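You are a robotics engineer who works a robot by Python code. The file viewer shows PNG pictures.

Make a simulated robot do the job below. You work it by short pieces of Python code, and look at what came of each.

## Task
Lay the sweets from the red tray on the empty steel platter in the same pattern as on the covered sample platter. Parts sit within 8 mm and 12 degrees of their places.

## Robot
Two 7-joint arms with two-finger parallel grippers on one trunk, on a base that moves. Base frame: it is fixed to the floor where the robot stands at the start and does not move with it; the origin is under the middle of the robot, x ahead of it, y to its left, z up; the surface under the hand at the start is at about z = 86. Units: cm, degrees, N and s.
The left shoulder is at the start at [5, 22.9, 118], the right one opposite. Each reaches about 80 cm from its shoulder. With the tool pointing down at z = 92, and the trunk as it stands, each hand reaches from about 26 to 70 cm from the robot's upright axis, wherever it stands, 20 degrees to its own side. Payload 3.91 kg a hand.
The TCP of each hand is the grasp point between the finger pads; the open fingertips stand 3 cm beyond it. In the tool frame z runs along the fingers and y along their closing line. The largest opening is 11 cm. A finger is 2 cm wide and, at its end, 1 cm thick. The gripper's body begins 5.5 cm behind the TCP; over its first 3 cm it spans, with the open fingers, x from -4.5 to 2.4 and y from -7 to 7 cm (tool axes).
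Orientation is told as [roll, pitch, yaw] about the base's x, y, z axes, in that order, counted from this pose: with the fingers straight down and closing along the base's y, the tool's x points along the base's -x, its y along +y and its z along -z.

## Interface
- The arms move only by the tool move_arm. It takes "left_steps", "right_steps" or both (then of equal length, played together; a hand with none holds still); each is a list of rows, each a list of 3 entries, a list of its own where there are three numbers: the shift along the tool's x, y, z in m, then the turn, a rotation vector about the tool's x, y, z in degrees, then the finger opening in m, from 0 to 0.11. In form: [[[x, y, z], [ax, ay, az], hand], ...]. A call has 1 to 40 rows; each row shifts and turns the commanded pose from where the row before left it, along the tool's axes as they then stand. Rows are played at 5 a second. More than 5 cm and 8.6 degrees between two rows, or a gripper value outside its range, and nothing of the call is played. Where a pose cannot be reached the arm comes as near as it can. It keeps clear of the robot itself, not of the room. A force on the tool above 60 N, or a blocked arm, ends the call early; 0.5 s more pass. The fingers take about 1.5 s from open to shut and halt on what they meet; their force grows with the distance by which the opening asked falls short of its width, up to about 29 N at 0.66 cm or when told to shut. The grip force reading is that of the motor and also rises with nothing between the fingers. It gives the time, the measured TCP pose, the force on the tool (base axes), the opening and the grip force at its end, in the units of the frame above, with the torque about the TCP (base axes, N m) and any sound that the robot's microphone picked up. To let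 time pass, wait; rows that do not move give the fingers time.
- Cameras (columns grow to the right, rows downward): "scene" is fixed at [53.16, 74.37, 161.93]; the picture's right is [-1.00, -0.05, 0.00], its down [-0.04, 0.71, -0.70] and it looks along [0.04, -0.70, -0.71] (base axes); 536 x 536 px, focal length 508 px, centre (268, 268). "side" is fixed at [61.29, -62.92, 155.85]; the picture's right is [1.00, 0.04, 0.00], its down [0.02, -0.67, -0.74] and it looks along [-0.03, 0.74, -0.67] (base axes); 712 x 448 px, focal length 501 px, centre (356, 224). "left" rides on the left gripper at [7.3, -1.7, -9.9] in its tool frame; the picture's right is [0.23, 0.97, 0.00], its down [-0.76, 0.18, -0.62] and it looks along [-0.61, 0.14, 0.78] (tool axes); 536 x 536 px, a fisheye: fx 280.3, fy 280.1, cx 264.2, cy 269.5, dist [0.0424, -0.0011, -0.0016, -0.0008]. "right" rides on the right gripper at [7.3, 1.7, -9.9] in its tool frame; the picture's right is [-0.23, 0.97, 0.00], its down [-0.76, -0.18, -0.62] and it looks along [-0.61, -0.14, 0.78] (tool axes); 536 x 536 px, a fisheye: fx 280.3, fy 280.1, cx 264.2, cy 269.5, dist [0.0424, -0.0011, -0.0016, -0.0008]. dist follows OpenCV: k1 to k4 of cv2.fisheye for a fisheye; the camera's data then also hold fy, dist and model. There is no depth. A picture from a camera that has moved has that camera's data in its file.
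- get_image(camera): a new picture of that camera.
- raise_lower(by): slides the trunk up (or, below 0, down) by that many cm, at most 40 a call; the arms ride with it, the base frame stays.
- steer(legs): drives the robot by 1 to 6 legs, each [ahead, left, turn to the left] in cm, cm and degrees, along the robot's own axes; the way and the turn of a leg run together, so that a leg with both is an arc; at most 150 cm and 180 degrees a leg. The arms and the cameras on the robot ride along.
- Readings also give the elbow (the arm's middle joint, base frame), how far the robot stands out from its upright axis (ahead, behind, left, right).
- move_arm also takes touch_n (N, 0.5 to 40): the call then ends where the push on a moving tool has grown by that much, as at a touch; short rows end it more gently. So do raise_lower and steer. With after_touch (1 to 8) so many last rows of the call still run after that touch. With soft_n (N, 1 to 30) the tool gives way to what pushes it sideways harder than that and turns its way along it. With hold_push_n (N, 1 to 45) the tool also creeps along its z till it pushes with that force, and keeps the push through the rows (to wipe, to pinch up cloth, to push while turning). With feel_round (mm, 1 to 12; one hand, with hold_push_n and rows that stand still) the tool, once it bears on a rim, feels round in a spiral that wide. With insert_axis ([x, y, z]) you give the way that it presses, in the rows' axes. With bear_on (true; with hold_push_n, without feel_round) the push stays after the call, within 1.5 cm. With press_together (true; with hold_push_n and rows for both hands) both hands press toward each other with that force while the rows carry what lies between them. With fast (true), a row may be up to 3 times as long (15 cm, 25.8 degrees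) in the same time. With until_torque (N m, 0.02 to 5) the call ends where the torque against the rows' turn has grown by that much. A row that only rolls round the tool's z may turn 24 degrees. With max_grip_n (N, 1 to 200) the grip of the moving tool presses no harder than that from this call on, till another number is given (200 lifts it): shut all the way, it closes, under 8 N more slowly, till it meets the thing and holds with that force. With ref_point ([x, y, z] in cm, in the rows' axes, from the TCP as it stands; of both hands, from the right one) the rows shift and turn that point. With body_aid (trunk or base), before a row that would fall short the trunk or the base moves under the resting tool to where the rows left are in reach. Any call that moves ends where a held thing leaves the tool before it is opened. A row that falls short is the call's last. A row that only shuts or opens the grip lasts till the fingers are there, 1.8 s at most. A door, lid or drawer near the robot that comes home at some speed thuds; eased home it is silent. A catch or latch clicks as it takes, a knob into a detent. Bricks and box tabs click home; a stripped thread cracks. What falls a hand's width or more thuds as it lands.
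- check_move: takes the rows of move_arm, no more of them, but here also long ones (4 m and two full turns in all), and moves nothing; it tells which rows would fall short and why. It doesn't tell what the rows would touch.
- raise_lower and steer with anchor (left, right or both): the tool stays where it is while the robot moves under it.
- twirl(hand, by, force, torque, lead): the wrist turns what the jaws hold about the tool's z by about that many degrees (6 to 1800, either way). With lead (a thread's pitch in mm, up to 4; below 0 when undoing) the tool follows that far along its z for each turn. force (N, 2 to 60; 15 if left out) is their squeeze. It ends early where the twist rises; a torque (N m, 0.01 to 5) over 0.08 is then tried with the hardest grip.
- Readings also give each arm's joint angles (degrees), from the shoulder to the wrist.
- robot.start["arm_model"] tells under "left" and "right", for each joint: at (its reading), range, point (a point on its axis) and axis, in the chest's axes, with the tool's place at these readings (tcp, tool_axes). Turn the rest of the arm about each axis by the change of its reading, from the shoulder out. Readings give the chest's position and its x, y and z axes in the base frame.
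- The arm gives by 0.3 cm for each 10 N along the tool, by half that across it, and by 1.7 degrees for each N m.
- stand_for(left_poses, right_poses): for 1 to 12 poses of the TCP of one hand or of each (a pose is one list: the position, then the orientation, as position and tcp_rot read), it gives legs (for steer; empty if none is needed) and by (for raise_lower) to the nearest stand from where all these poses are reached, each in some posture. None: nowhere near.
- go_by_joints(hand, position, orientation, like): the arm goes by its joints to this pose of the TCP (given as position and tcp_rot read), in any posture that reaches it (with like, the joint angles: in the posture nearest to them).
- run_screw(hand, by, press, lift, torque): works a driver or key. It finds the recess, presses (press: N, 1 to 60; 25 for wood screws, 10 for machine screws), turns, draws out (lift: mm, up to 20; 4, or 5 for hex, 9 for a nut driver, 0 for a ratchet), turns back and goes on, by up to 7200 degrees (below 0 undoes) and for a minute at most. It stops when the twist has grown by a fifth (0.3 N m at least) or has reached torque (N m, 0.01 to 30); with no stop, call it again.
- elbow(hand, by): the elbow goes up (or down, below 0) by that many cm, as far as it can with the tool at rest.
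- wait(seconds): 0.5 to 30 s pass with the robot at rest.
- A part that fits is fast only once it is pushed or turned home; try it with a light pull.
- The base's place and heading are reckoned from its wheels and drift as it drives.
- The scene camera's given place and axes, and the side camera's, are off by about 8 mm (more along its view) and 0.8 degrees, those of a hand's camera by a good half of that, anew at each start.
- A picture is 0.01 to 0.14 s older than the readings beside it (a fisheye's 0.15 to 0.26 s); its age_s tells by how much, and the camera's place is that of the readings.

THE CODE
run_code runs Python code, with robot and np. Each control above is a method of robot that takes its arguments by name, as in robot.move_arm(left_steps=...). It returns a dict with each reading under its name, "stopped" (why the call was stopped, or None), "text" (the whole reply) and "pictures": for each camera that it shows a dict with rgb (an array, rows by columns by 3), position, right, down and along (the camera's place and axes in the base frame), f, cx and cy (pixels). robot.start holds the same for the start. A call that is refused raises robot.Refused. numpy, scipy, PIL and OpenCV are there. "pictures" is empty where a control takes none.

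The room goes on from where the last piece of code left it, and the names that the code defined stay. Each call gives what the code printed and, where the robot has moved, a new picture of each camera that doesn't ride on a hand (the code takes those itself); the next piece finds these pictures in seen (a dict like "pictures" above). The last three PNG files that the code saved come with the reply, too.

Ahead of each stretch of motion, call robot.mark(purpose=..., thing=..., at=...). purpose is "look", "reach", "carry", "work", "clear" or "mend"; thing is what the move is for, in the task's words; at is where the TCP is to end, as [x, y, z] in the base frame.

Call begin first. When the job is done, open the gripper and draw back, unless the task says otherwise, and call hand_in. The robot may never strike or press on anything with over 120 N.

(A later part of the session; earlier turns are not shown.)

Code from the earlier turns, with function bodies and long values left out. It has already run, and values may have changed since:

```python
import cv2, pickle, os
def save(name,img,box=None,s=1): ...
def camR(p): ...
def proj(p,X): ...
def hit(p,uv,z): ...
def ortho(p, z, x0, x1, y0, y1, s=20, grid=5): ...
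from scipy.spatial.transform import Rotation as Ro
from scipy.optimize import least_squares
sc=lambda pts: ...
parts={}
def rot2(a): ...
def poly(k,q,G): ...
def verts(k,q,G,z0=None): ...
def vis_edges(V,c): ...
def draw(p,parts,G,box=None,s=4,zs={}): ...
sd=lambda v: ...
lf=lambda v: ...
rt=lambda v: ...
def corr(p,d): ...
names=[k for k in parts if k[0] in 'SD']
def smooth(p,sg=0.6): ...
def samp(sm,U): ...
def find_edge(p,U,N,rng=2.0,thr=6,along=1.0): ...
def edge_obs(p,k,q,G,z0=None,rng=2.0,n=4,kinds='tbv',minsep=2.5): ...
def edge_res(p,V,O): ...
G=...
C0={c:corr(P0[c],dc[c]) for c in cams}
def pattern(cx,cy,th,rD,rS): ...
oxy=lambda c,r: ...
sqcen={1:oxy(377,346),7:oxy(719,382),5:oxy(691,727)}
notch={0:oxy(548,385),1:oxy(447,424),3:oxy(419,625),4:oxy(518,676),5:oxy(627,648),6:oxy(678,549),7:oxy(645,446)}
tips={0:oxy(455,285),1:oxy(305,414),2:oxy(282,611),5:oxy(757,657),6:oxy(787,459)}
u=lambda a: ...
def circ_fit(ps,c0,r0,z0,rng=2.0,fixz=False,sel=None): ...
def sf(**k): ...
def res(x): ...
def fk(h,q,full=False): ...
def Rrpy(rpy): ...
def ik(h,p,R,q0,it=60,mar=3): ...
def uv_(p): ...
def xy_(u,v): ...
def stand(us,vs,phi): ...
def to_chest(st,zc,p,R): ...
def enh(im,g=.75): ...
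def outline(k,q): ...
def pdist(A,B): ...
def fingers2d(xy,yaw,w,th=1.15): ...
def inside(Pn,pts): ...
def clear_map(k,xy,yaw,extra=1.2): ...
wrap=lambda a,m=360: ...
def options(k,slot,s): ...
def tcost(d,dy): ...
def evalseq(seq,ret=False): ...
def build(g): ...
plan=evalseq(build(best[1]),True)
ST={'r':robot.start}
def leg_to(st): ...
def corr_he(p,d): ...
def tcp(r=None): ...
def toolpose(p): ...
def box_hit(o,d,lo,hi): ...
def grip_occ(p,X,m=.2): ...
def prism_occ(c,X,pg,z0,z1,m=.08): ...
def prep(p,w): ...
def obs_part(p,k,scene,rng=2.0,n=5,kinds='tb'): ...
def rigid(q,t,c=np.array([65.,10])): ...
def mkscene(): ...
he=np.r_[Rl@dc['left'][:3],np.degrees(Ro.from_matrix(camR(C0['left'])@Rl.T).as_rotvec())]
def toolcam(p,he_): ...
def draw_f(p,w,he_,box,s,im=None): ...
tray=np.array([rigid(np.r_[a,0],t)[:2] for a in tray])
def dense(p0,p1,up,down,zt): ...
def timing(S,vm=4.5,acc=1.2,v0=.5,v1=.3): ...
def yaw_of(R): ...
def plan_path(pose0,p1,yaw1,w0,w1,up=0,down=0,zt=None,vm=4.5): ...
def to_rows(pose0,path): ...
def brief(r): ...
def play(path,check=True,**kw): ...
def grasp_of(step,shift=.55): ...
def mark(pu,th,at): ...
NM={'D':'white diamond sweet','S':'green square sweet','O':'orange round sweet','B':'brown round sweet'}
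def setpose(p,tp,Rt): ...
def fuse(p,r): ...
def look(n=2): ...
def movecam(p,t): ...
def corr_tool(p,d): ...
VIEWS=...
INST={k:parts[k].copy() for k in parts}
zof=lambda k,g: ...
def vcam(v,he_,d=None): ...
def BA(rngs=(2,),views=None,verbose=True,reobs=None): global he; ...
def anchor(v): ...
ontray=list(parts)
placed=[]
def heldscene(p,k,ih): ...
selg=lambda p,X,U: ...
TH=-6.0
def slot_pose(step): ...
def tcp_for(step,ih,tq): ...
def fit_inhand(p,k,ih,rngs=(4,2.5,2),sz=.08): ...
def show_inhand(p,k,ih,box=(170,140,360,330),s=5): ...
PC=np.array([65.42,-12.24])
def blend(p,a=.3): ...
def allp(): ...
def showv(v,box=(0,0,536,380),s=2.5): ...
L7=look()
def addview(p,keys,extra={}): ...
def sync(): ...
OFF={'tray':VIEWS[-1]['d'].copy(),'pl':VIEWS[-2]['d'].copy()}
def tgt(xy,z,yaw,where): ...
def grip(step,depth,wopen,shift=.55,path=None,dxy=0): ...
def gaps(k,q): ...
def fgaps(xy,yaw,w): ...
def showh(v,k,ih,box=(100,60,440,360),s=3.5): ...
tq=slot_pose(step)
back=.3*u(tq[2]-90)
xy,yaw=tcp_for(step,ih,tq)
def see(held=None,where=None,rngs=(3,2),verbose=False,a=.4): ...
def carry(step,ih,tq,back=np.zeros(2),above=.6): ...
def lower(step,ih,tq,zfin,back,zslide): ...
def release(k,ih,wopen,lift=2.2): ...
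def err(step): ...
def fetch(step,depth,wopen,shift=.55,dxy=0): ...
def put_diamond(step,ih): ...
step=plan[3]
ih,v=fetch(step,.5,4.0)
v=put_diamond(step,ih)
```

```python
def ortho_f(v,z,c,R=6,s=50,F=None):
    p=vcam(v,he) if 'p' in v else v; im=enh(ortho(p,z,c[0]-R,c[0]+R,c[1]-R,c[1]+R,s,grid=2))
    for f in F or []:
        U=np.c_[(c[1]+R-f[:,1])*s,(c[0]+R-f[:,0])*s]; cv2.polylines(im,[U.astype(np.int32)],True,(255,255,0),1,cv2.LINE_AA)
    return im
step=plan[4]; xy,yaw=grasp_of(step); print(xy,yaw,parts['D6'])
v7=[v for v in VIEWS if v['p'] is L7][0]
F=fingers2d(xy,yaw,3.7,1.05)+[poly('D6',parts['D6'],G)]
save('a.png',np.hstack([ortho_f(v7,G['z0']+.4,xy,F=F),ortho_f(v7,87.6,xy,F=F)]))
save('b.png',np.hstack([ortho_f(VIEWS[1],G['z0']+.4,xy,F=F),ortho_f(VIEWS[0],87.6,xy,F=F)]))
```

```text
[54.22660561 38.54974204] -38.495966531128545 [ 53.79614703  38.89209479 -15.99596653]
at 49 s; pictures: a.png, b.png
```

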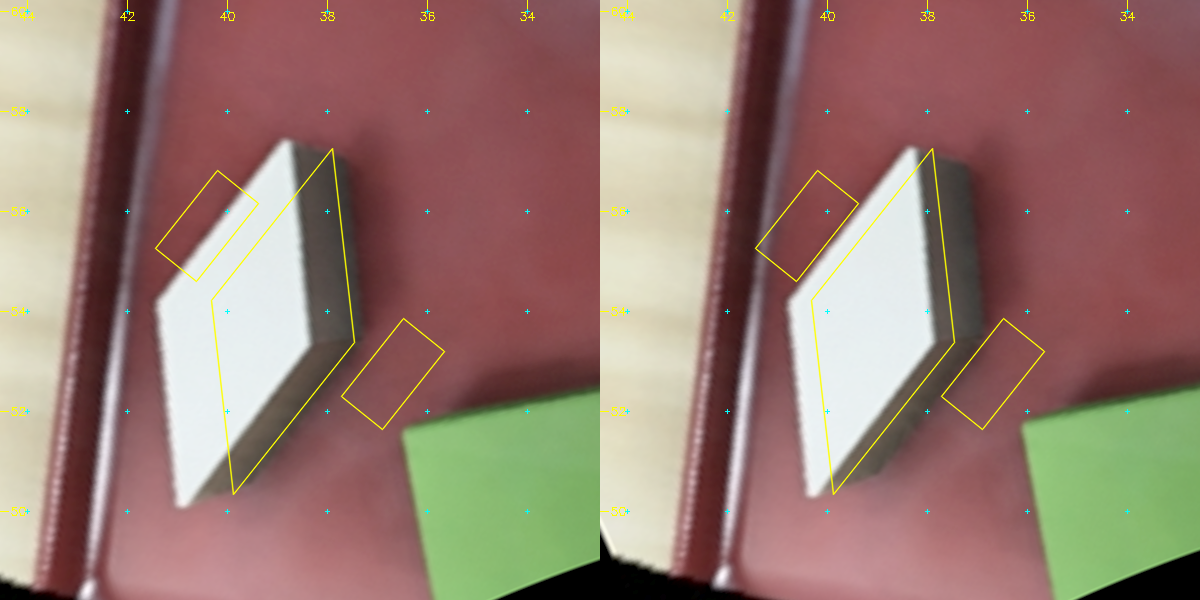

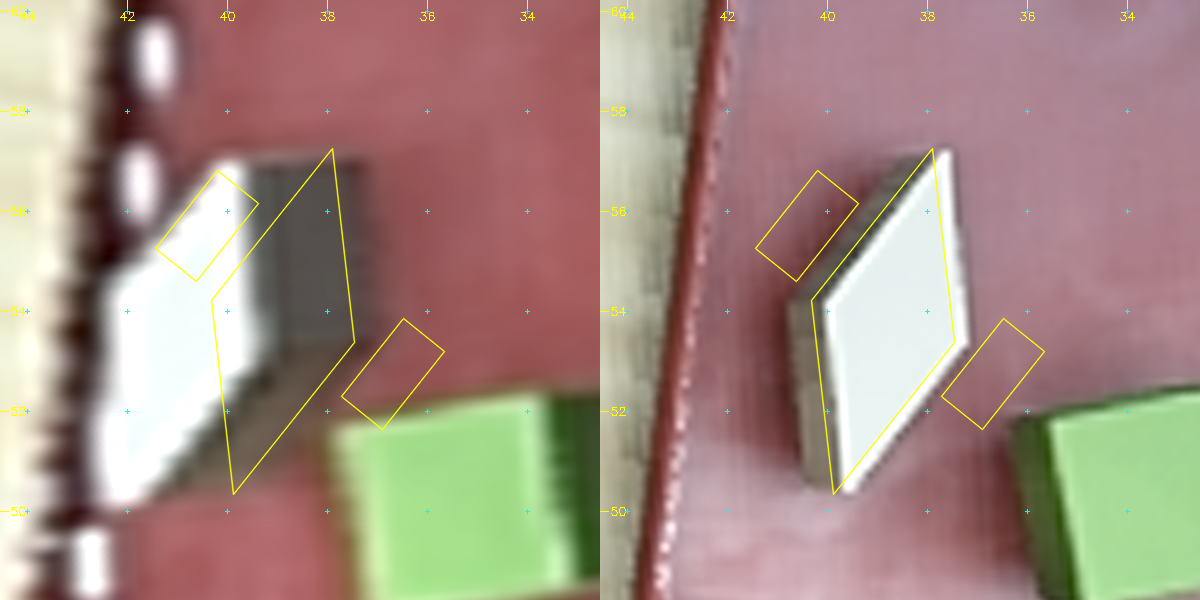

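```python
step=plan[4]; ih,v=fetch(step,.5,3.8); save('a.png',showh(v,step[0],ih,s=2.5))
assert 2.4<ST['r']['left_grip_width']<2.9
v=put_diamond(step,ih); save('b.png',showv(v,(80,40,480,340),2.5))
```

```text
t 53.6 pos [54.35, 38.4, 89.93] rot [0.0, 0.4, -38.8] F [0.0, -0.1, 0.8] w 2.63 gf 8.0 q [76.4, 110.7, -98.1, 103.7, 89.7, -69.0, -20.5] stop None []
  see: meas-cmd [ 0.04 -0.04  0.09] d [-0.02  0.01  0.03  0.   -0.01 -0.03] res 0.15 25 z0 86.44 zp 86.33
  in hand [-0.55  0.   22.5  -3.6 ] [-0.6   0.05 20.96 -3.65] 0.15 28
t 57.1 pos [68.17, -8.52, 92.27] rot [0.1, 0.2, 40.8] F [-0.8, 0.5, 0.6] w 2.63 gf 8.9 q [80.3, 34.3, -85.5, 72.5, 82.9, -86.8, 104.3] stop None []
  see: meas-cmd [-0.01  0.1  -0.  ] d [ 0.06  0.02  0.29 -0.67 -0.11 -0.02] res 0.3 70 z0 86.48 zp 86.21
  in hand [-0.63  0.04 20.47 -3.65] 0.19 26
  gaps {'D4p': 0.54, 'D5p': 0.55, 'D2p': 0.37, 'D3p': 0.24} finger gaps {'D3p': 0.25}
t 59.1 pos [67.76, -8.44, 89.91] rot [0.1, 0.2, 41.0] F [0.1, 0.5, 2.2] w 2.63 gf 8.7 q [77.7, 34.1, -85.8, 72.1, 81.4, -84.3, 104.8] stop None []
t 60.5 pos [67.91, -8.43, 92.0] rot [0.0, 0.3, 41.0] F [-0.4, 0.2, -0.4] w 3.48 gf 0.0 q [80.6, 34.7, -86.7, 73.5, 83.4, -85.8, 105.4] stop None []
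  see: meas-cmd [ 0.06 -0.04  0.3 ] d [-0.   -0.1  -0.27  0.18 -0.01  0.06] res 0.26 107 z0 86.49 zp 86.29
  placed D6 error [ 0.05 -0.23] 1.0 gaps {'D2p': 0.51, 'D3p': 0.34}
at 61 s; pictures: scene, side, a.png, b.png
```

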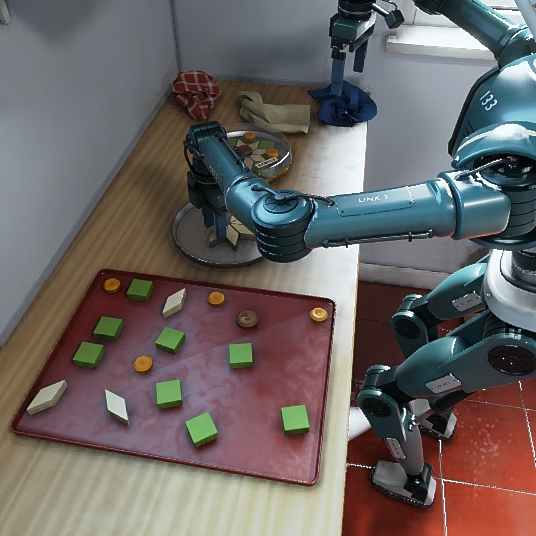

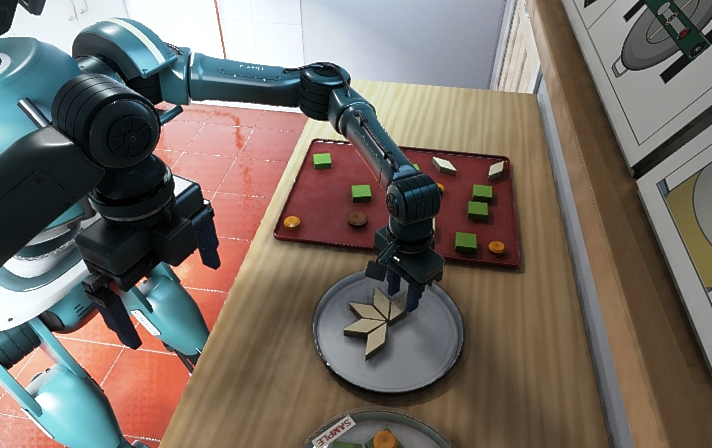

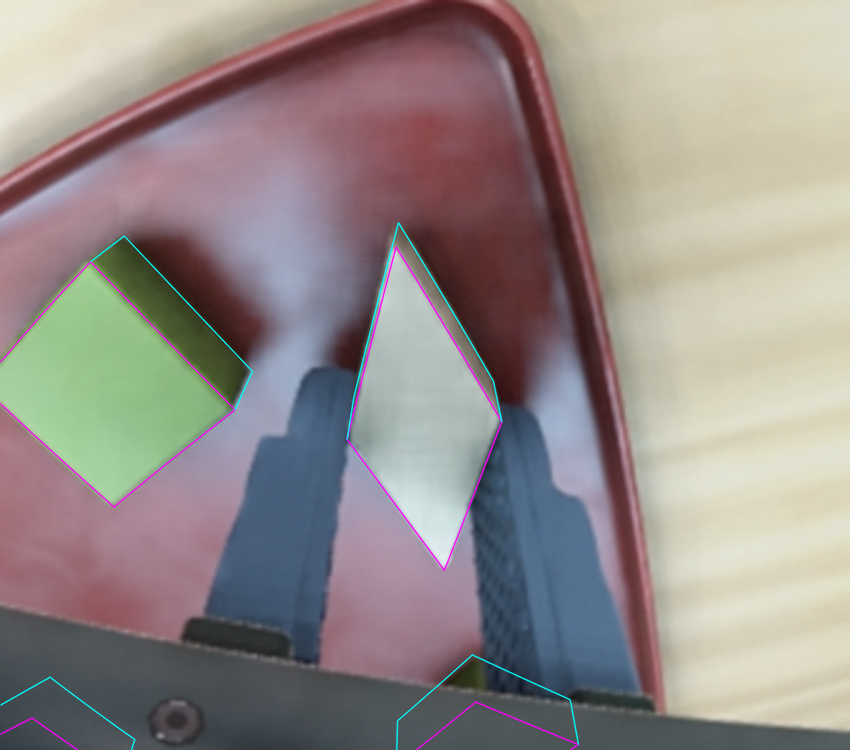

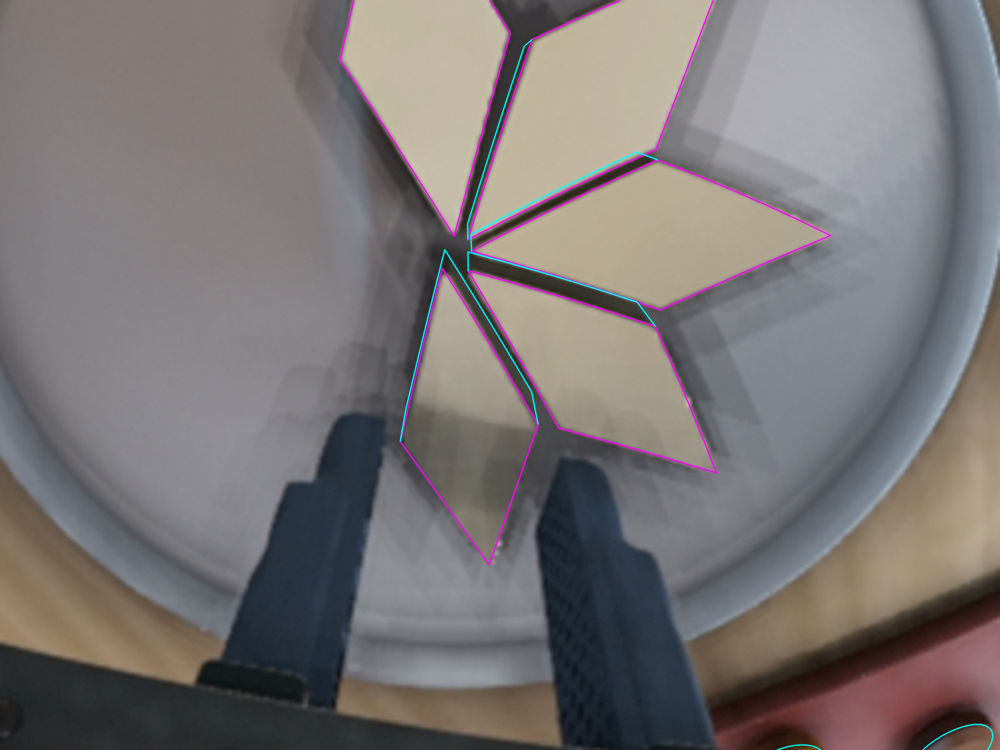

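```python
save('a.png',showv(VIEWS[-2],(0,0,536,400),2.4))
BA((3,2,1.5),reobs=VIEWS[3:])
for v in VIEWS[2:]:
    p=vcam(v,he); print(np.round(v['p']['tool'][0]),round(yaw_of(v['p']['tool'][1])),v['d'].round(2),{k:round(float(np.median(np.abs(edge_res(p,verts(k,INST[k],G,zof(k,G)),o)))),1) for k,o in v['ob'].items()})
save('b.png',showv(VIEWS[-2],(0,0,536,400),2.4))
```

```text
he [ 0.03 -0.09  0.29 -0.04  0.26  0.29] sd [0.02 0.02 0.06 0.06 0.07 0.07]
{'aS': (3.865, 0.008), 'aD': (3.889, 0.009), 'hS': (1.692, 0.01), 'hD': (1.731, 0.01), 'z0': (86.445, 0.07), 'zp': (86.331, 0.072), 'dw': (0.176, 0.043), 'fx': (0.943, 0.014)}
[-0.03  0.03  0.    0.08  0.02  0.08] 0.19 66
[ 0.04  0.03  0.13 -0.01  0.    0.03] 0.17 18
[-0.04  0.03 -0.14  0.01 -0.01  0.04] 0.16 51
[-0.02  0.01  0.02  0.01 -0.01 -0.03] 0.1 25
[ 0.03 -0.02  0.65  0.08  0.09 -0.  ] 0.22 99
[-0.03 -0.07 -0.24 -0.01 -0.06  0.01] 0.22 106
[ 36.  22. 113.] 0 [ 0.08  0.03  0.04  0.08 -0.03  0.45] {'S4': 0.4, 'S5': 0.2, 'S6': 0.1, 'S7': 0.3, 'S8': 0.2, 'D1': 0.2, 'D2': 0.2, 'D3': 0.1, 'D4': 0.1, 'D5': 0.1, 'D6': 0.2}
[ 50.   0. 114.] -25 [-0.04  0.09 -0.05  0.09  0.1   0.05] {'S1': 0.2, 'S4': 0.1, 'S5': 0.2, 'S6': 0.2, 'S7': 0.1, 'S8': 0.1, 'D1': 0.1, 'D2': 0.1, 'D3': 0.1, 'D4': 0.1, 'D5': 0.2, 'D6': 0.2, 'D7': 0.2, 'D8': 0.1}
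[49. 23. 93.] -51 [ 0.03  0.   -0.03 -0.13  0.06 -0.01] {'S5': 0.1, 'S6': 0.1, 'S8': 0.0, 'D3': 0.1, 'D4': 0.2, 'D5': 0.1, 'D6': 0.1, 'D7': 0.3, 'D8': 0.2}
[49. 23. 90.] -52 [ 0.05 -0.04 -0.04 -0.05  0.08 -0.04] {'S5': 0.2, 'S6': 0.1, 'S7': 0.1, 'S8': 0.1, 'D5': 0.1, 'D6': 0.2, 'D7': 0.3, 'D8': 0.1}
[ 61. -13.  92.] -6 [-0.04 -0.01 -0.28 -0.04  0.   -0.05] {'S4': 0.2, 'D1': 0.1, 'D2': 0.2, 'D7': 0.6, 'D8': 0.2, 'D4p': 0.2}
[62. 29. 93.] -5 [ 0.04  0.03  0.19 -0.02 -0.09 -0.01] {'S4': 0.4, 'S5': 0.2, 'S6': 0.1, 'S7': 0.3, 'S8': 0.1, 'D1': 0.1, 'D2': 0.2, 'D3': 0.1, 'D5': 0.2, 'D6': 0.1}
[61. 29. 90.] -5 [-0.   -0.1   0.02  0.06 -0.01  0.04] {'S5': 0.1, 'S6': 0.1, 'S7': 0.5, 'S8': 0.2, 'D2': 0.1, 'D6': 0.2}
[ 62. -10.  92.] -51 [-0.05 -0.01 -0.05 -0.02  0.04  0.02] {'S1': 0.1, 'D4p': 0.1}
[ 62. -10.  92.] -51 [-0.1  -0.06 -0.17 -0.02  0.07 -0.02] {'S1': 0.1, 'D4p': 0.1, 'D5p': 0.2}
[66. 15. 90.] -64 [ 0.04  0.09 -0.01 -0.03 -0.02 -0.  ] {'S2': 0.3, 'S3': 0.2, 'S4': 0.2, 'S5': 0.2, 'S7': 0.2, 'D3': 0.1}
[ 64. -16.  92.] -97 [ 0.12  0.05  0.11  0.01 -0.01  0.  ] {'D4p': 0.2, 'D5p': 0.3}
[ 63. -16.  92.] -96 [ 0.01 -0.06 -0.1  -0.   -0.02 -0.01] {'D4p': 0.2, 'D5p': 0.2, 'D2p': 0.2}
[53. 14. 90.] -95 [-0.03  0.03  0.    0.08  0.02  0.08] {'S1': 0.2, 'S7': 0.2, 'D1': 0.2}
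[65. -8. 93.] -95 [ 0.04  0.03  0.13 -0.01  0.    0.03] {'D5p': 0.2, 'D2p': 0.1}
[64. -8. 92.] -95 [-0.04  0.03 -0.14  0.01 -0.01  0.04] {'D4p': 0.1, 'D5p': 0.2, 'D2p': 0.1, 'D3p': 0.2}
[54. 38. 90.] -39 [-0.02  0.01  0.02  0.01 -0.01 -0.03] {'S8': 0.1}
[68. -8. 92.] 41 [ 0.03 -0.02  0.65  0.08  0.09 -0.  ] {'S7': 0.2, 'S8': 0.3, 'D4p': 0.2, 'D5p': 0.2, 'D2p': 0.2, 'D3p': 0.2}
[68. -8. 92.] 41 [-0.03 -0.07 -0.24 -0.01 -0.06  0.01] {'S8': 0.2, 'D4p': 0.3, 'D5p': 0.2, 'D2p': 0.3, 'D3p': 0.2, 'D6p': 0.2}
at 61 s; pictures: a.png, b.png
```

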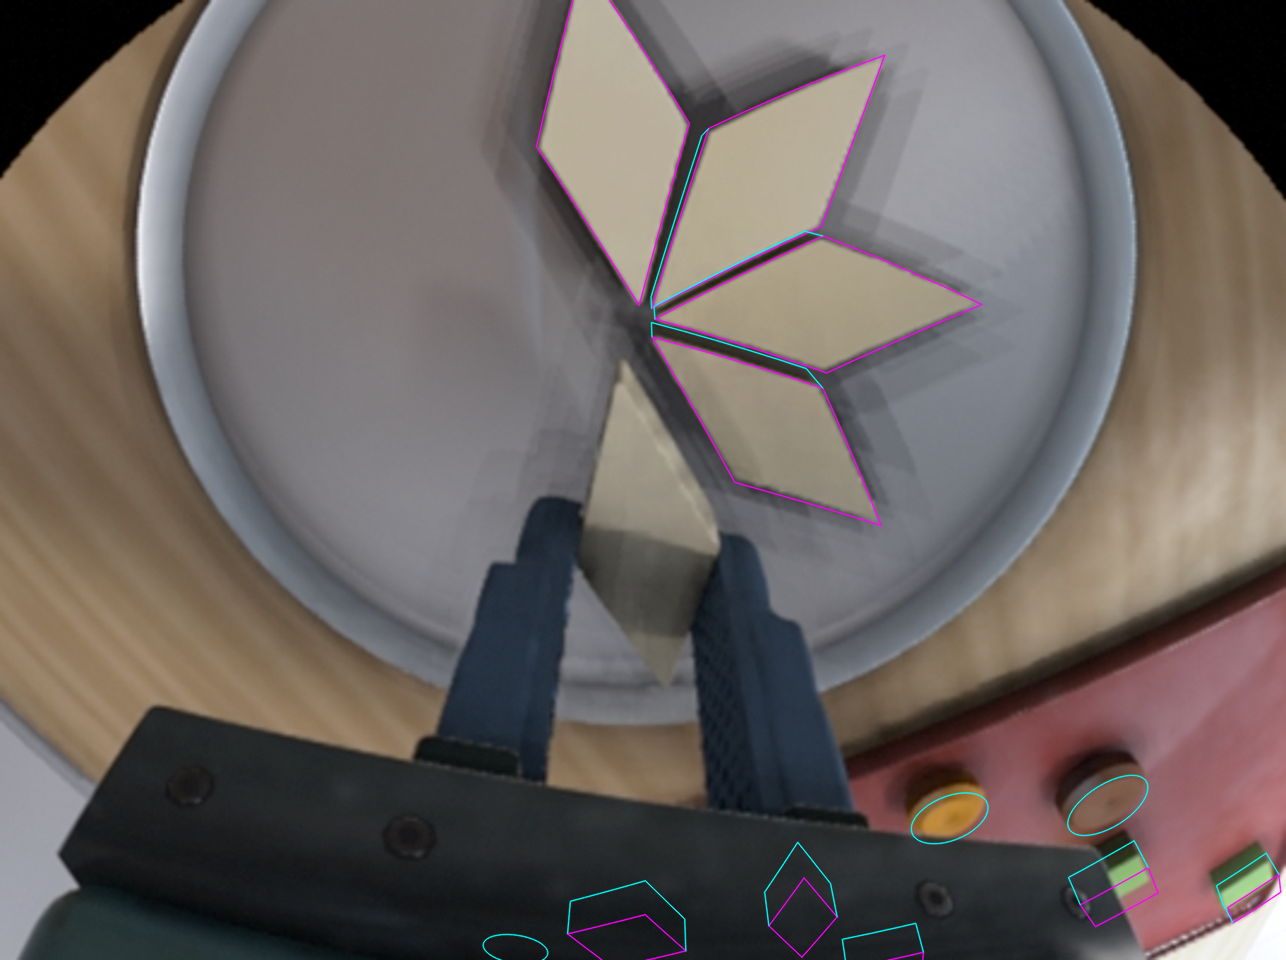

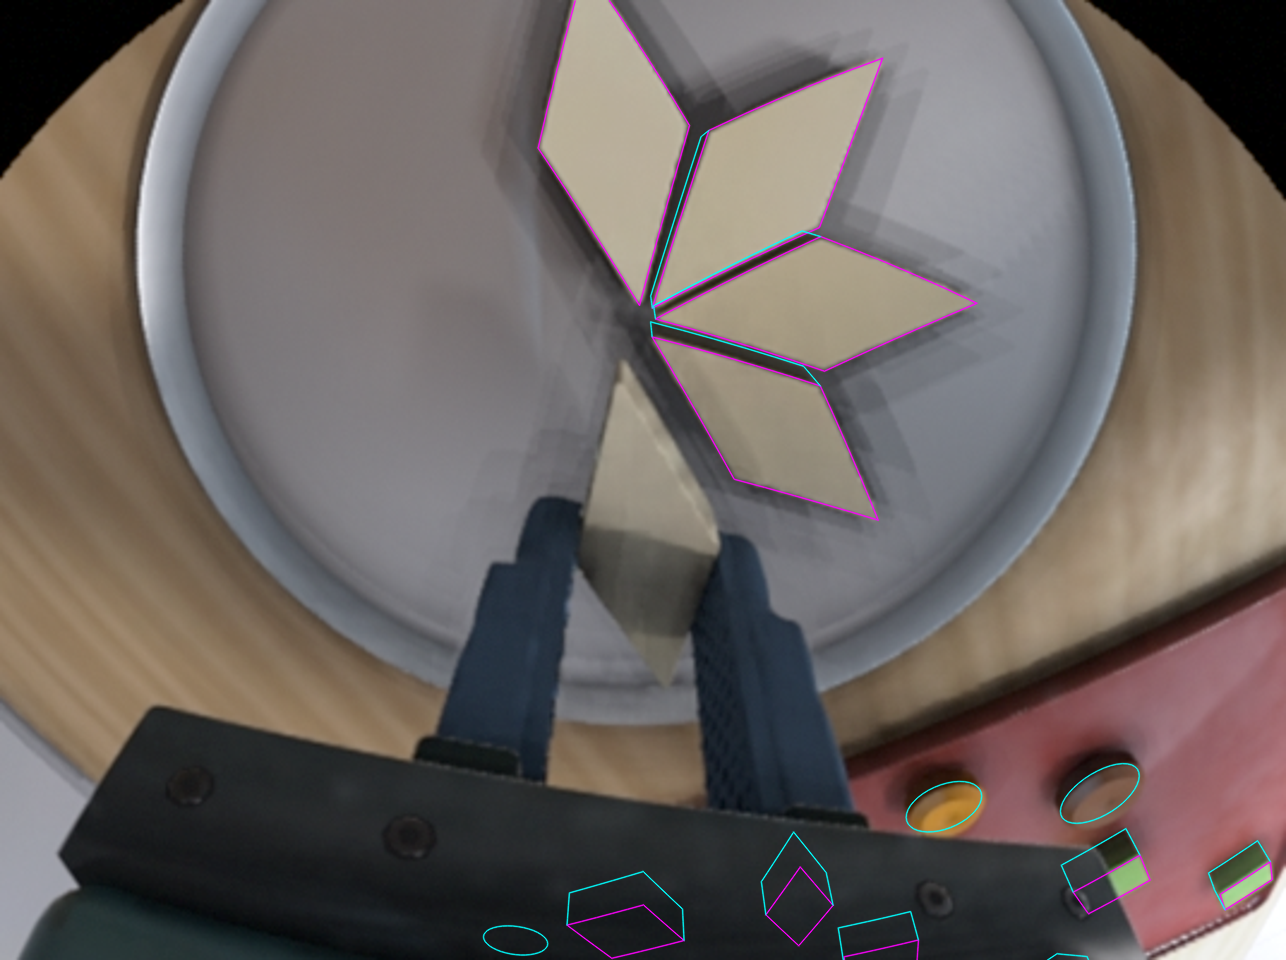

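```python
for v in VIEWS[4:]:
    v['sig']=[.05]*3+[.08]*3 if v['p']['tool'][0][2]<90.5 else [.2,.2,.6,.12,.12,.3]
BA((2,),reobs=[]); sync()
for s_ in plan[:5]: err(s_)
OFF={'tray':np.zeros(6),'pl':np.zeros(6)}; ST['cmd']=VIEWS[-1]['p']['tool']
def addview(p,keys,extra={}):
    v=dict(p=p,keys=list(keys),sig=[.06,.06,.08,.08,.08,.08],hand=True,d=np.zeros(6),extra=extra); VIEWS.append(v); return v
def see(held=None,where=None,rngs=(3,2,2),verbose=False,a=.5,stale=False):
    L=look(); v=addview(L,ontray+placed,heldscene(L,*held) if held else {})
    if stale: v['sig']=[.06,.06,.4,.08,.08,.08]; v['d'][2]=-.15
    p=vcam(v,he); scn={k:(INST[k],zof(k,G)) for k in v['keys']}; scn.update(v['extra'])
    if sum(len(obs_part(p,k,scn,3))>=4 for k in v['keys'] if k[0] in 'SD')==0:
        VIEWS.pop(); print('  see: nothing to fit',blend(L,a).round(2)); return v
    BA(rngs,reobs=[v],verbose=verbose); sync()
    d=v['d'].copy()
    if stale: d[2]=0
    e=blend(corr_tool(L,d),a)
    print('  see: actual-cmd',e.round(2),'d',v['d'].round(2),'res',round(v['med'],2),len(v['_O'][0]),'z0 %.2f zp %.2f'%(G['z0'],G['zp']))
    return v
def carry(step,ih,tq,back=np.zeros(2),above=.6):
    k=step[0]; xy,yaw=tcp_for(step,ih,tq); zh=G['zp']+G['hD']+above-ih[3]
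    mark('carry',NM[k[0]],[*xy,G['zp']-ih[3]])
    path=plan_path(ST['cmd'],np.r_[xy+back,zh],yaw,0,0,up=1.8,down=.5,zt=zh+3.2)
    play(path+path[-1:]*2)
    v=see((k,ih),'pl'); f=fit_inhand(v['p'],k,ih,sz=.02); print('  in hand',f[0].round(2),round(f[1],2),f[2]); return f[0],v
def release(k,ih,wopen,lift=2.2):
    p,R=ST['cmd']; y=yaw_of(R); mark('clear',NM[k[0]],p+[0,0,lift])
    play([(p,R,wopen)]+[(p+[0,0,s],R,wopen) for s in timing(lift,2)])
    INST[k+'p']=np.r_[p[:2]+rot2(y)@ih[:2],y+ih[2]]; placed.append(k+'p')
    return see(None,'pl',stale=True)
step=plan[5]; ih,v=fetch(step,.5,4.0); save('a.png',showh(v,step[0],ih,s=2.5))
assert 2.4<ST['r']['left_grip_width']<2.9
v=put_diamond(step,ih); save('b.png',showv(v,(80,40,480,340),2.5))
```

```text
he [ 0.04 -0.09  0.26 -0.04  0.31  0.28] sd [0.02 0.02 0.06 0.05 0.06 0.07]
{'aS': (3.871, 0.007), 'aD': (3.898, 0.009), 'hS': (1.693, 0.01), 'hD': (1.732, 0.01), 'z0': (86.458, 0.063), 'zp': (86.357, 0.085), 'dw': (0.19, 0.041), 'fx': (0.946, 0.014)}
[-0.04  0.03 -0.    0.03  0.01  0.05] 0.19 66
[0.03 0.07 0.23 0.02 0.   0.05] 0.14 18
[-0.05  0.01 -0.14 -0.01 -0.    0.07] 0.14 51
[-0.01  0.02  0.    0.   -0.   -0.01] 0.07 25
[ 0.01 -0.03  0.74  0.03 -0.01  0.01] 0.23 99
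[-0.03 -0.07 -0.22 -0.03 -0.02  0.03] 0.22 106
  placed D4 error [-0.1   0.11] -1.0 gaps {'D5p': 0.19, 'D2p': 0.28}
  placed D5 error [-0.02 -0.01] -0.3 gaps {'D4p': 0.19, 'D2p': 0.43, 'D3p': 0.35}
  placed D2 error [-0.05  0.06] 0.6 gaps {'D4p': 0.28, 'D5p': 0.43, 'D6p': 0.5}
  placed D3 error [-0.    0.05] 0.4 gaps {'D5p': 0.35, 'D6p': 0.34}
  placed D6 error [ 0.01 -0.24] 1.0 gaps {'D2p': 0.5, 'D3p': 0.34}
t 64.3 pos [73.76, 10.96, 89.73] rot [0.3, -0.2, 41.6] F [-1.4, -0.1, 0.5] w 2.66 gf 8.3 q [77.1, 55.6, -86.5, 70.3, 85.3, -81.0, 82.0] stop None []
  see: actual-cmd [ 0.02  0.   -0.23] d [-0.01  0.   -0.02 -0.01 -0.01  0.  ] res 0.12 78 z0 86.45 zp 86.35
  in hand [-0.55  0.   22.5  -3.28] [-5.700e-01  1.000e-02  2.203e+01 -3.330e+00] 0.14 28
t 67.0 pos [69.97, -11.37, 92.01] rot [0.0, -0.2, -5.3] F [0.3, 0.4, -0.1] w 2.63 gf 8.1 q [81.0, 27.0, -86.8, 61.4, 83.3, -85.3, 54.7] stop None []
  see: actual-cmd [0.06 0.06 0.01] d [-0.02 -0.07 -0.01 -0.02  0.03 -0.02] res 0.21 181 z0 86.47 zp 86.30
  in hand [-5.40e-01  1.00e-02  2.25e+01 -3.33e+00] 0.24 26
  gaps {'D4p': 0.42, 'D5p': 0.56, 'D3p': 0.59, 'D6p': 0.17} finger gaps {'D6p': 0.28}
t 68.9 pos [69.83, -11.09, 89.71] rot [0.1, -0.2, -5.8] F [-0.7, 0.2, 2.5] w 2.63 gf 8.5 q [78.8, 27.0, -87.0, 61.0, 82.1, -83.2, 54.0] stop None []
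t 70.3 pos [69.82, -11.18, 91.81] rot [0.0, -0.4, -6.2] F [-0.1, 0.4, 0.3] w 3.35 gf 0.1 q [80.4, 27.6, -86.1, 62.6, 82.5, -85.4, 54.2] stop None []
  see: actual-cmd [-0.03  0.04 -0.05] d [ 0.03  0.05 -0.23  0.    0.01 -0.04] res 0.22 181 z0 86.47 zp 86.29
  placed D1 error [0.07 0.04] 0.1 gaps {'D4p': 0.42, 'D3p': 0.59, 'D6p': 0.17}
at 70 s; pictures: scene, side, a.png, b.png
```

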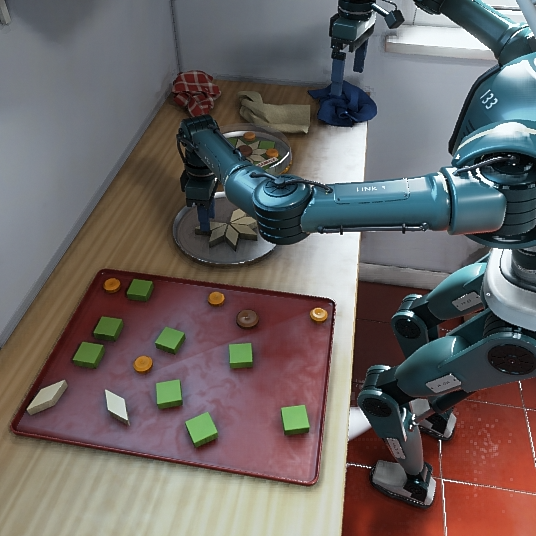

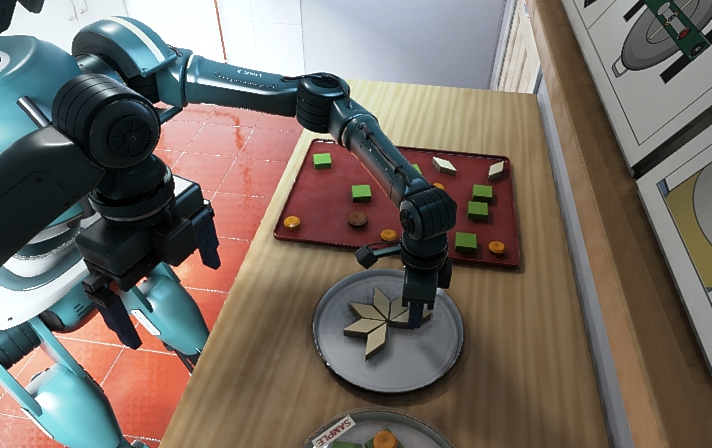

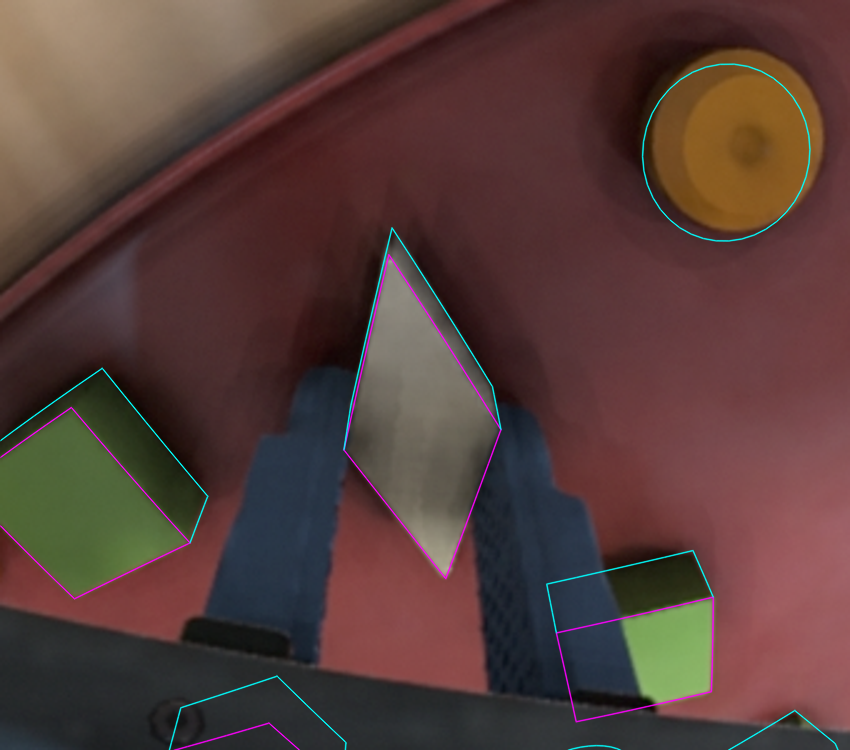

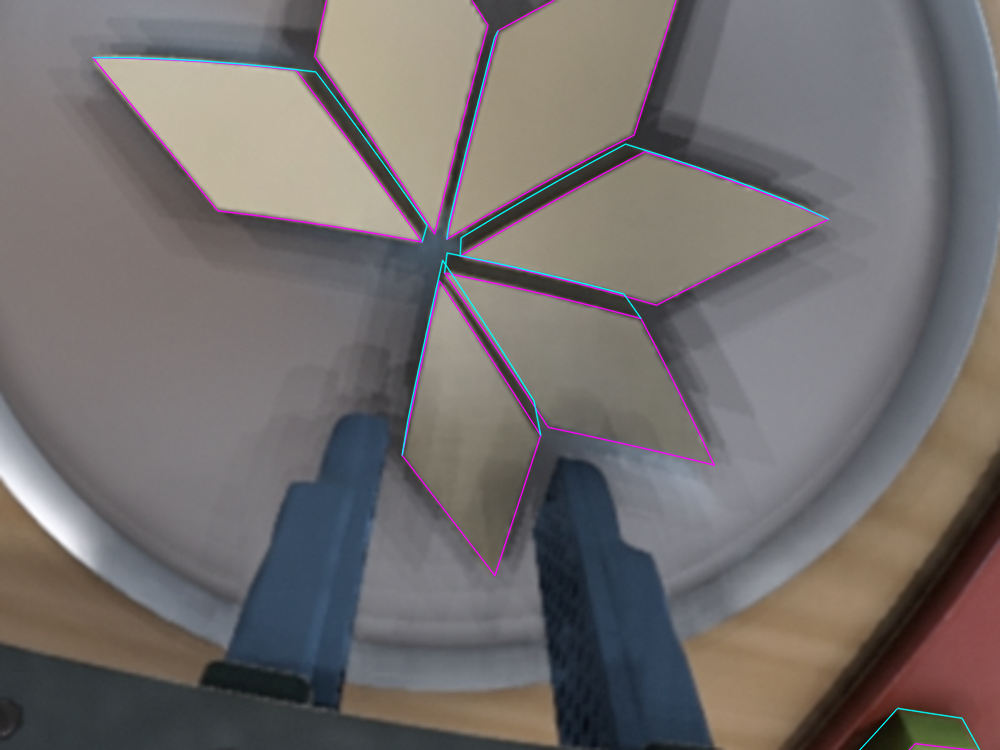

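```python
zt_old=87.66; cs=vcam(VIEWS[0],he); ztop=G['z0']+1.72
conv=lambda p:hit(cs,proj(C0['scene'],[*p,zt_old]),ztop)[:2]
def res(x):
    c=x[:2];r=[]
    for i,p in sqcen.items(): r+=list(2*(c+x[3]*u(x[2]+45*i)-conv(p)))
    for i,p in notch.items(): r+=list(c+x[4]*u(x[2]+45*i)-conv(p))
    for i,p in tips.items(): r+=list(c+x[5]*u(x[2]+22.5+45*i)-conv(p))
    return np.array(r)
s=least_squares(res,[64,-40,-6,7,4,7.5]); print(s.x.round(2)); sm2=s.x
# edge fit of the plain squares and the diamonds in the scene picture
x=np.r_[sm2[:3],3.9,sm2[3]]
for it in range(3):
    T=pattern(*x); scn={k:(q,G['z0']) for k,q in T.items()}
    for i in (0,2,4,6): scn['O%d'%i]=(T['Sp%d'%i],ztop)
    scn['B']=(np.r_[x[:2],0],ztop)
    ob={k:obs_part(cs,k,scn,1.2,n=6,kinds='t') for k in ['Sp1','Sp5','Sp7']+['Dp%d'%i for i in (0,1,2,5,6,7)]}
    s=least_squares(lambda x:np.concatenate([edge_res(cs,verts(k,pattern(*x)[k],G,G['z0']),O)/.3 for k,O in ob.items() if len(O)]),x,loss='cauchy'); x=s.x
print('edge fit',x.round(2))
sp=circ_fit([cs],x[:2],12.3,87.55,1.5,fixz=True,sel=lambda p,X,U:X[:,1]<x[1]+2); print('sample rim',sp)
pv=[vcam(v,he) for v in VIEWS[-2:]+VIEWS[-5:-4]]
print('platter',circ_fit([vcam(v,he) for v in VIEWS[3:4]+VIEWS[-2:-1]+VIEWS[6:7]+VIEWS[10:11]],PC,12.3,87.55,2.5,sel=selg),PC)
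print('tray edge',np.degrees(np.arctan2(*(tray[0]-tray[1])[::-1])))
im=ortho(cs,ztop,51,78,-54,-27,36); im=np.clip((im/255.)**.7*300,0,255).astype(np.uint8)
for k,q in pattern(*x).items():
    f=poly(k,q,G); cv2.polylines(im,[np.c_[(-27-f[:,1])*36,(78-f[:,0])*36].astype(np.int32)],True,(255,0,255),1,cv2.LINE_AA)
save('a.png',im)
```

```text
[ 64.09 -39.96  -5.42   7.13   4.21   7.59]
edge fit [ 64.11 -39.94  -5.6    3.77   7.04]
sample rim (array([ 64.04208616, -40.0232034 ,  12.29384911,  87.55      ]), np.float64(0.12851665180096447), 68)
platter (array([ 65.34295961, -12.25137716,  12.32231607,  87.56554365]), np.float64(0.3217909499942105), 299) [ 65.42 -12.24]
tray edge -6.949442259716556
at 70 s; pictures: a.png
```

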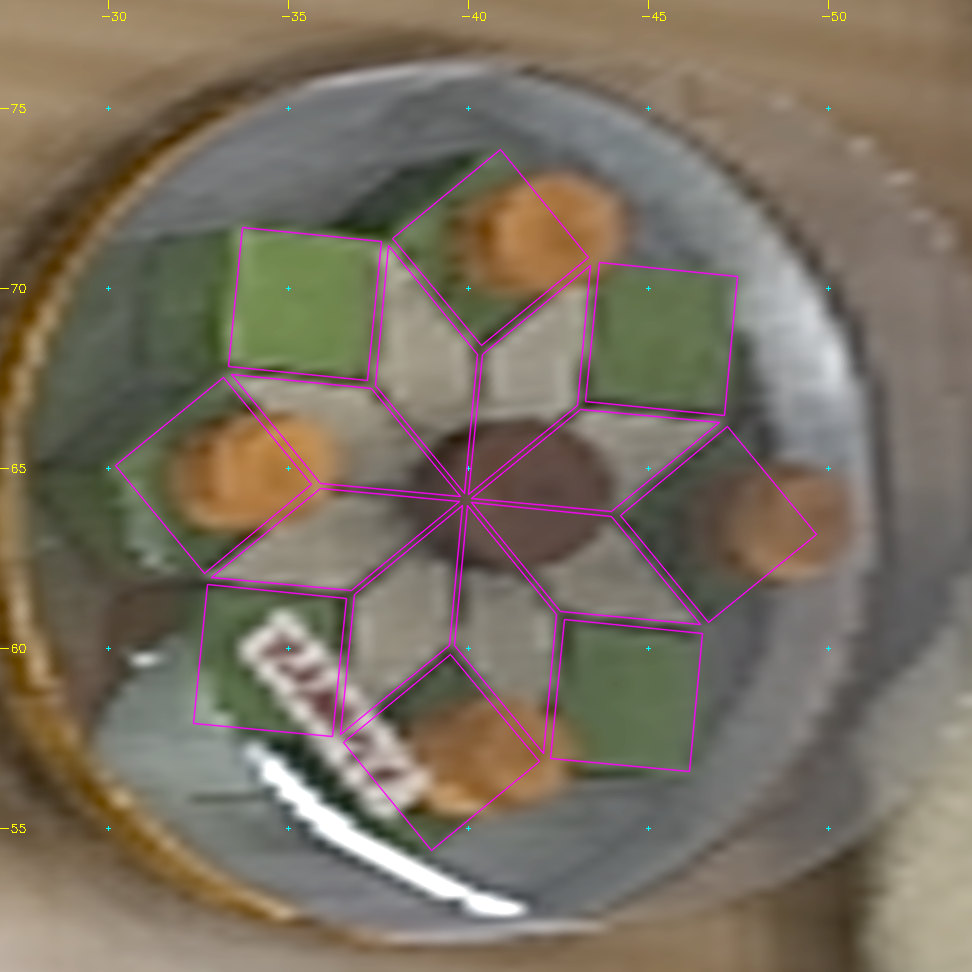

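```python
RS=7.2
import inspect
_BA=BA
def BA(*a,**k):
    _BA(*a,**k)
ZF=86.42   # floor of tray and platter, as felt at the set-downs
def free_target(step,gmin=.2):
    tq=slot_pose(step); k=step[0]
    nb=[o for o in placed if o[0] in 'SD']
    def res(d):
        P_=poly(k,tq+np.r_[d,0],G); return np.r_[d,[8*min(0,pdist(P_,poly(o,INST[o],G))-gmin) for o in nb]]
    d=least_squares(res,np.zeros(2)).x; print('  target shift',d.round(2)); return tq+np.r_[d,0]
step=plan[6]; print(step)
ih,v=fetch(step,1.10+ZF-G['z0'],5.1); zpick=corr_tool(v['p'],v['d'])['tool'][0][2]; print(zpick); save('a.png',showh(v,step[0],ih,s=3))
```

```text
('S5', 1, 0, np.float64(14.17419947947936), np.float64(-5.999999999999995))
t 75.2 pos [70.87, 30.1, 90.63] rot [-0.2, 0.0, 14.5] F [0.4, 0.0, 1.0] w 3.9 gf 8.6 q [73.4, 78.2, -85.6, 72.6, 90.6, -77.6, 34.1] stop None []
  see: actual-cmd [0.11 0.03 0.04] d [ 0.   -0.02 -0.09  0.    0.01 -0.03] res 0.14 76 z0 86.48 zp 86.30
  in hand [ 0.    0.    0.   -4.09] [-0.07 -0.01 -0.16 -4.04] 0.22 29
90.56448871620644
at 75 s; pictures: scene, side, a.png
```

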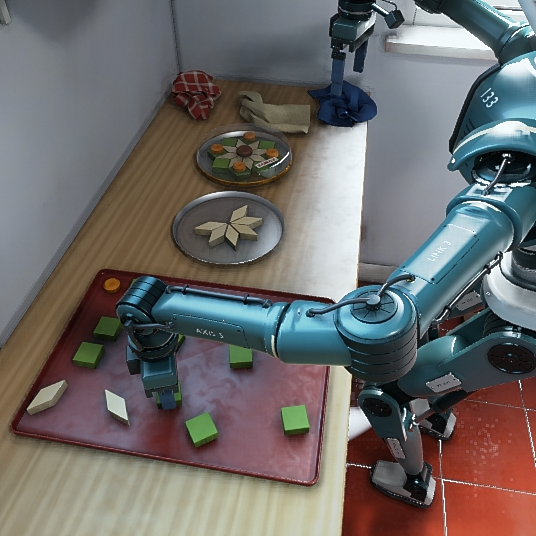

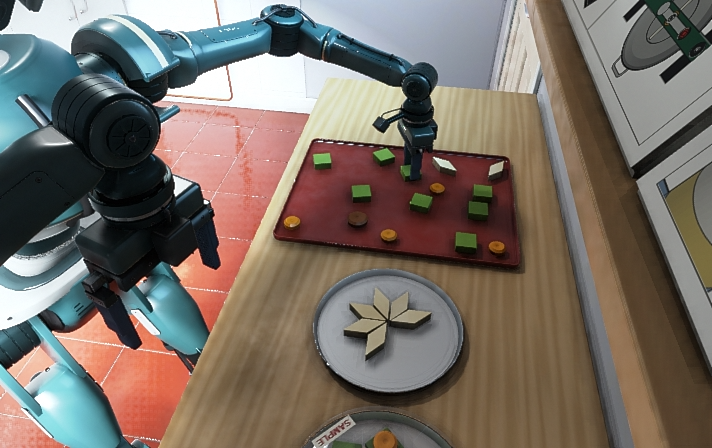

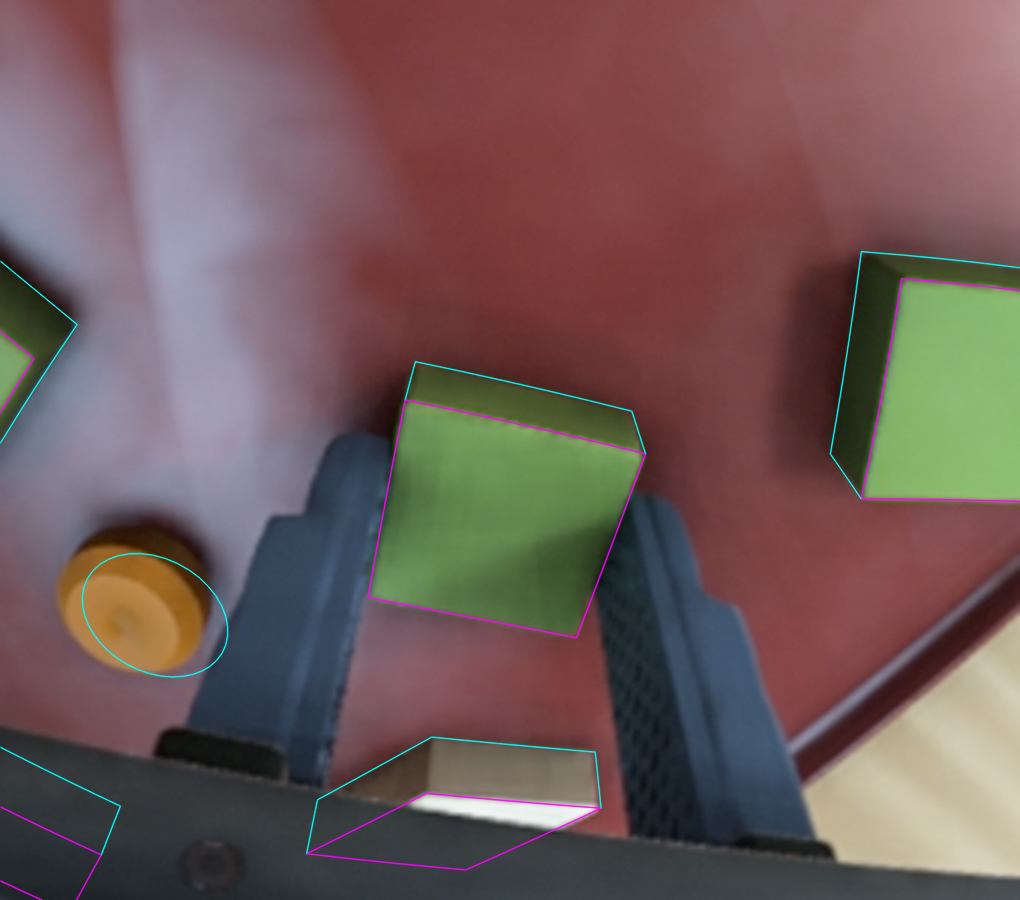

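```python
tq=free_target(step); back=.25*u(TH+45*step[1])
ih,v=carry(step,ih,tq,back,above=.7); print(gaps(step[0],tq)); save('a.png',showh(v,step[0],ih))
```

```text
target shift [0.01 0.  ]
t 78.4 pos [71.16, -7.71, 92.62] rot [-0.2, -0.2, -5.6] F [-0.4, -0.4, 0.5] w 3.85 gf 8.2 q [80.5, 32.6, -84.9, 64.6, 82.8, -86.2, 51.7] stop None []
  see: actual-cmd [-0.2  -0.05 -0.07] d [ 0.    0.06 -0.01  0.06  0.02 -0.04] res 0.22 183 z0 86.48 zp 86.31
  in hand [-0.09  0.01 -0.81 -4.04] 0.22 21
{'D6p': 0.21, 'D1p': 0.21}
at 78 s; pictures: scene, side, a.png
```

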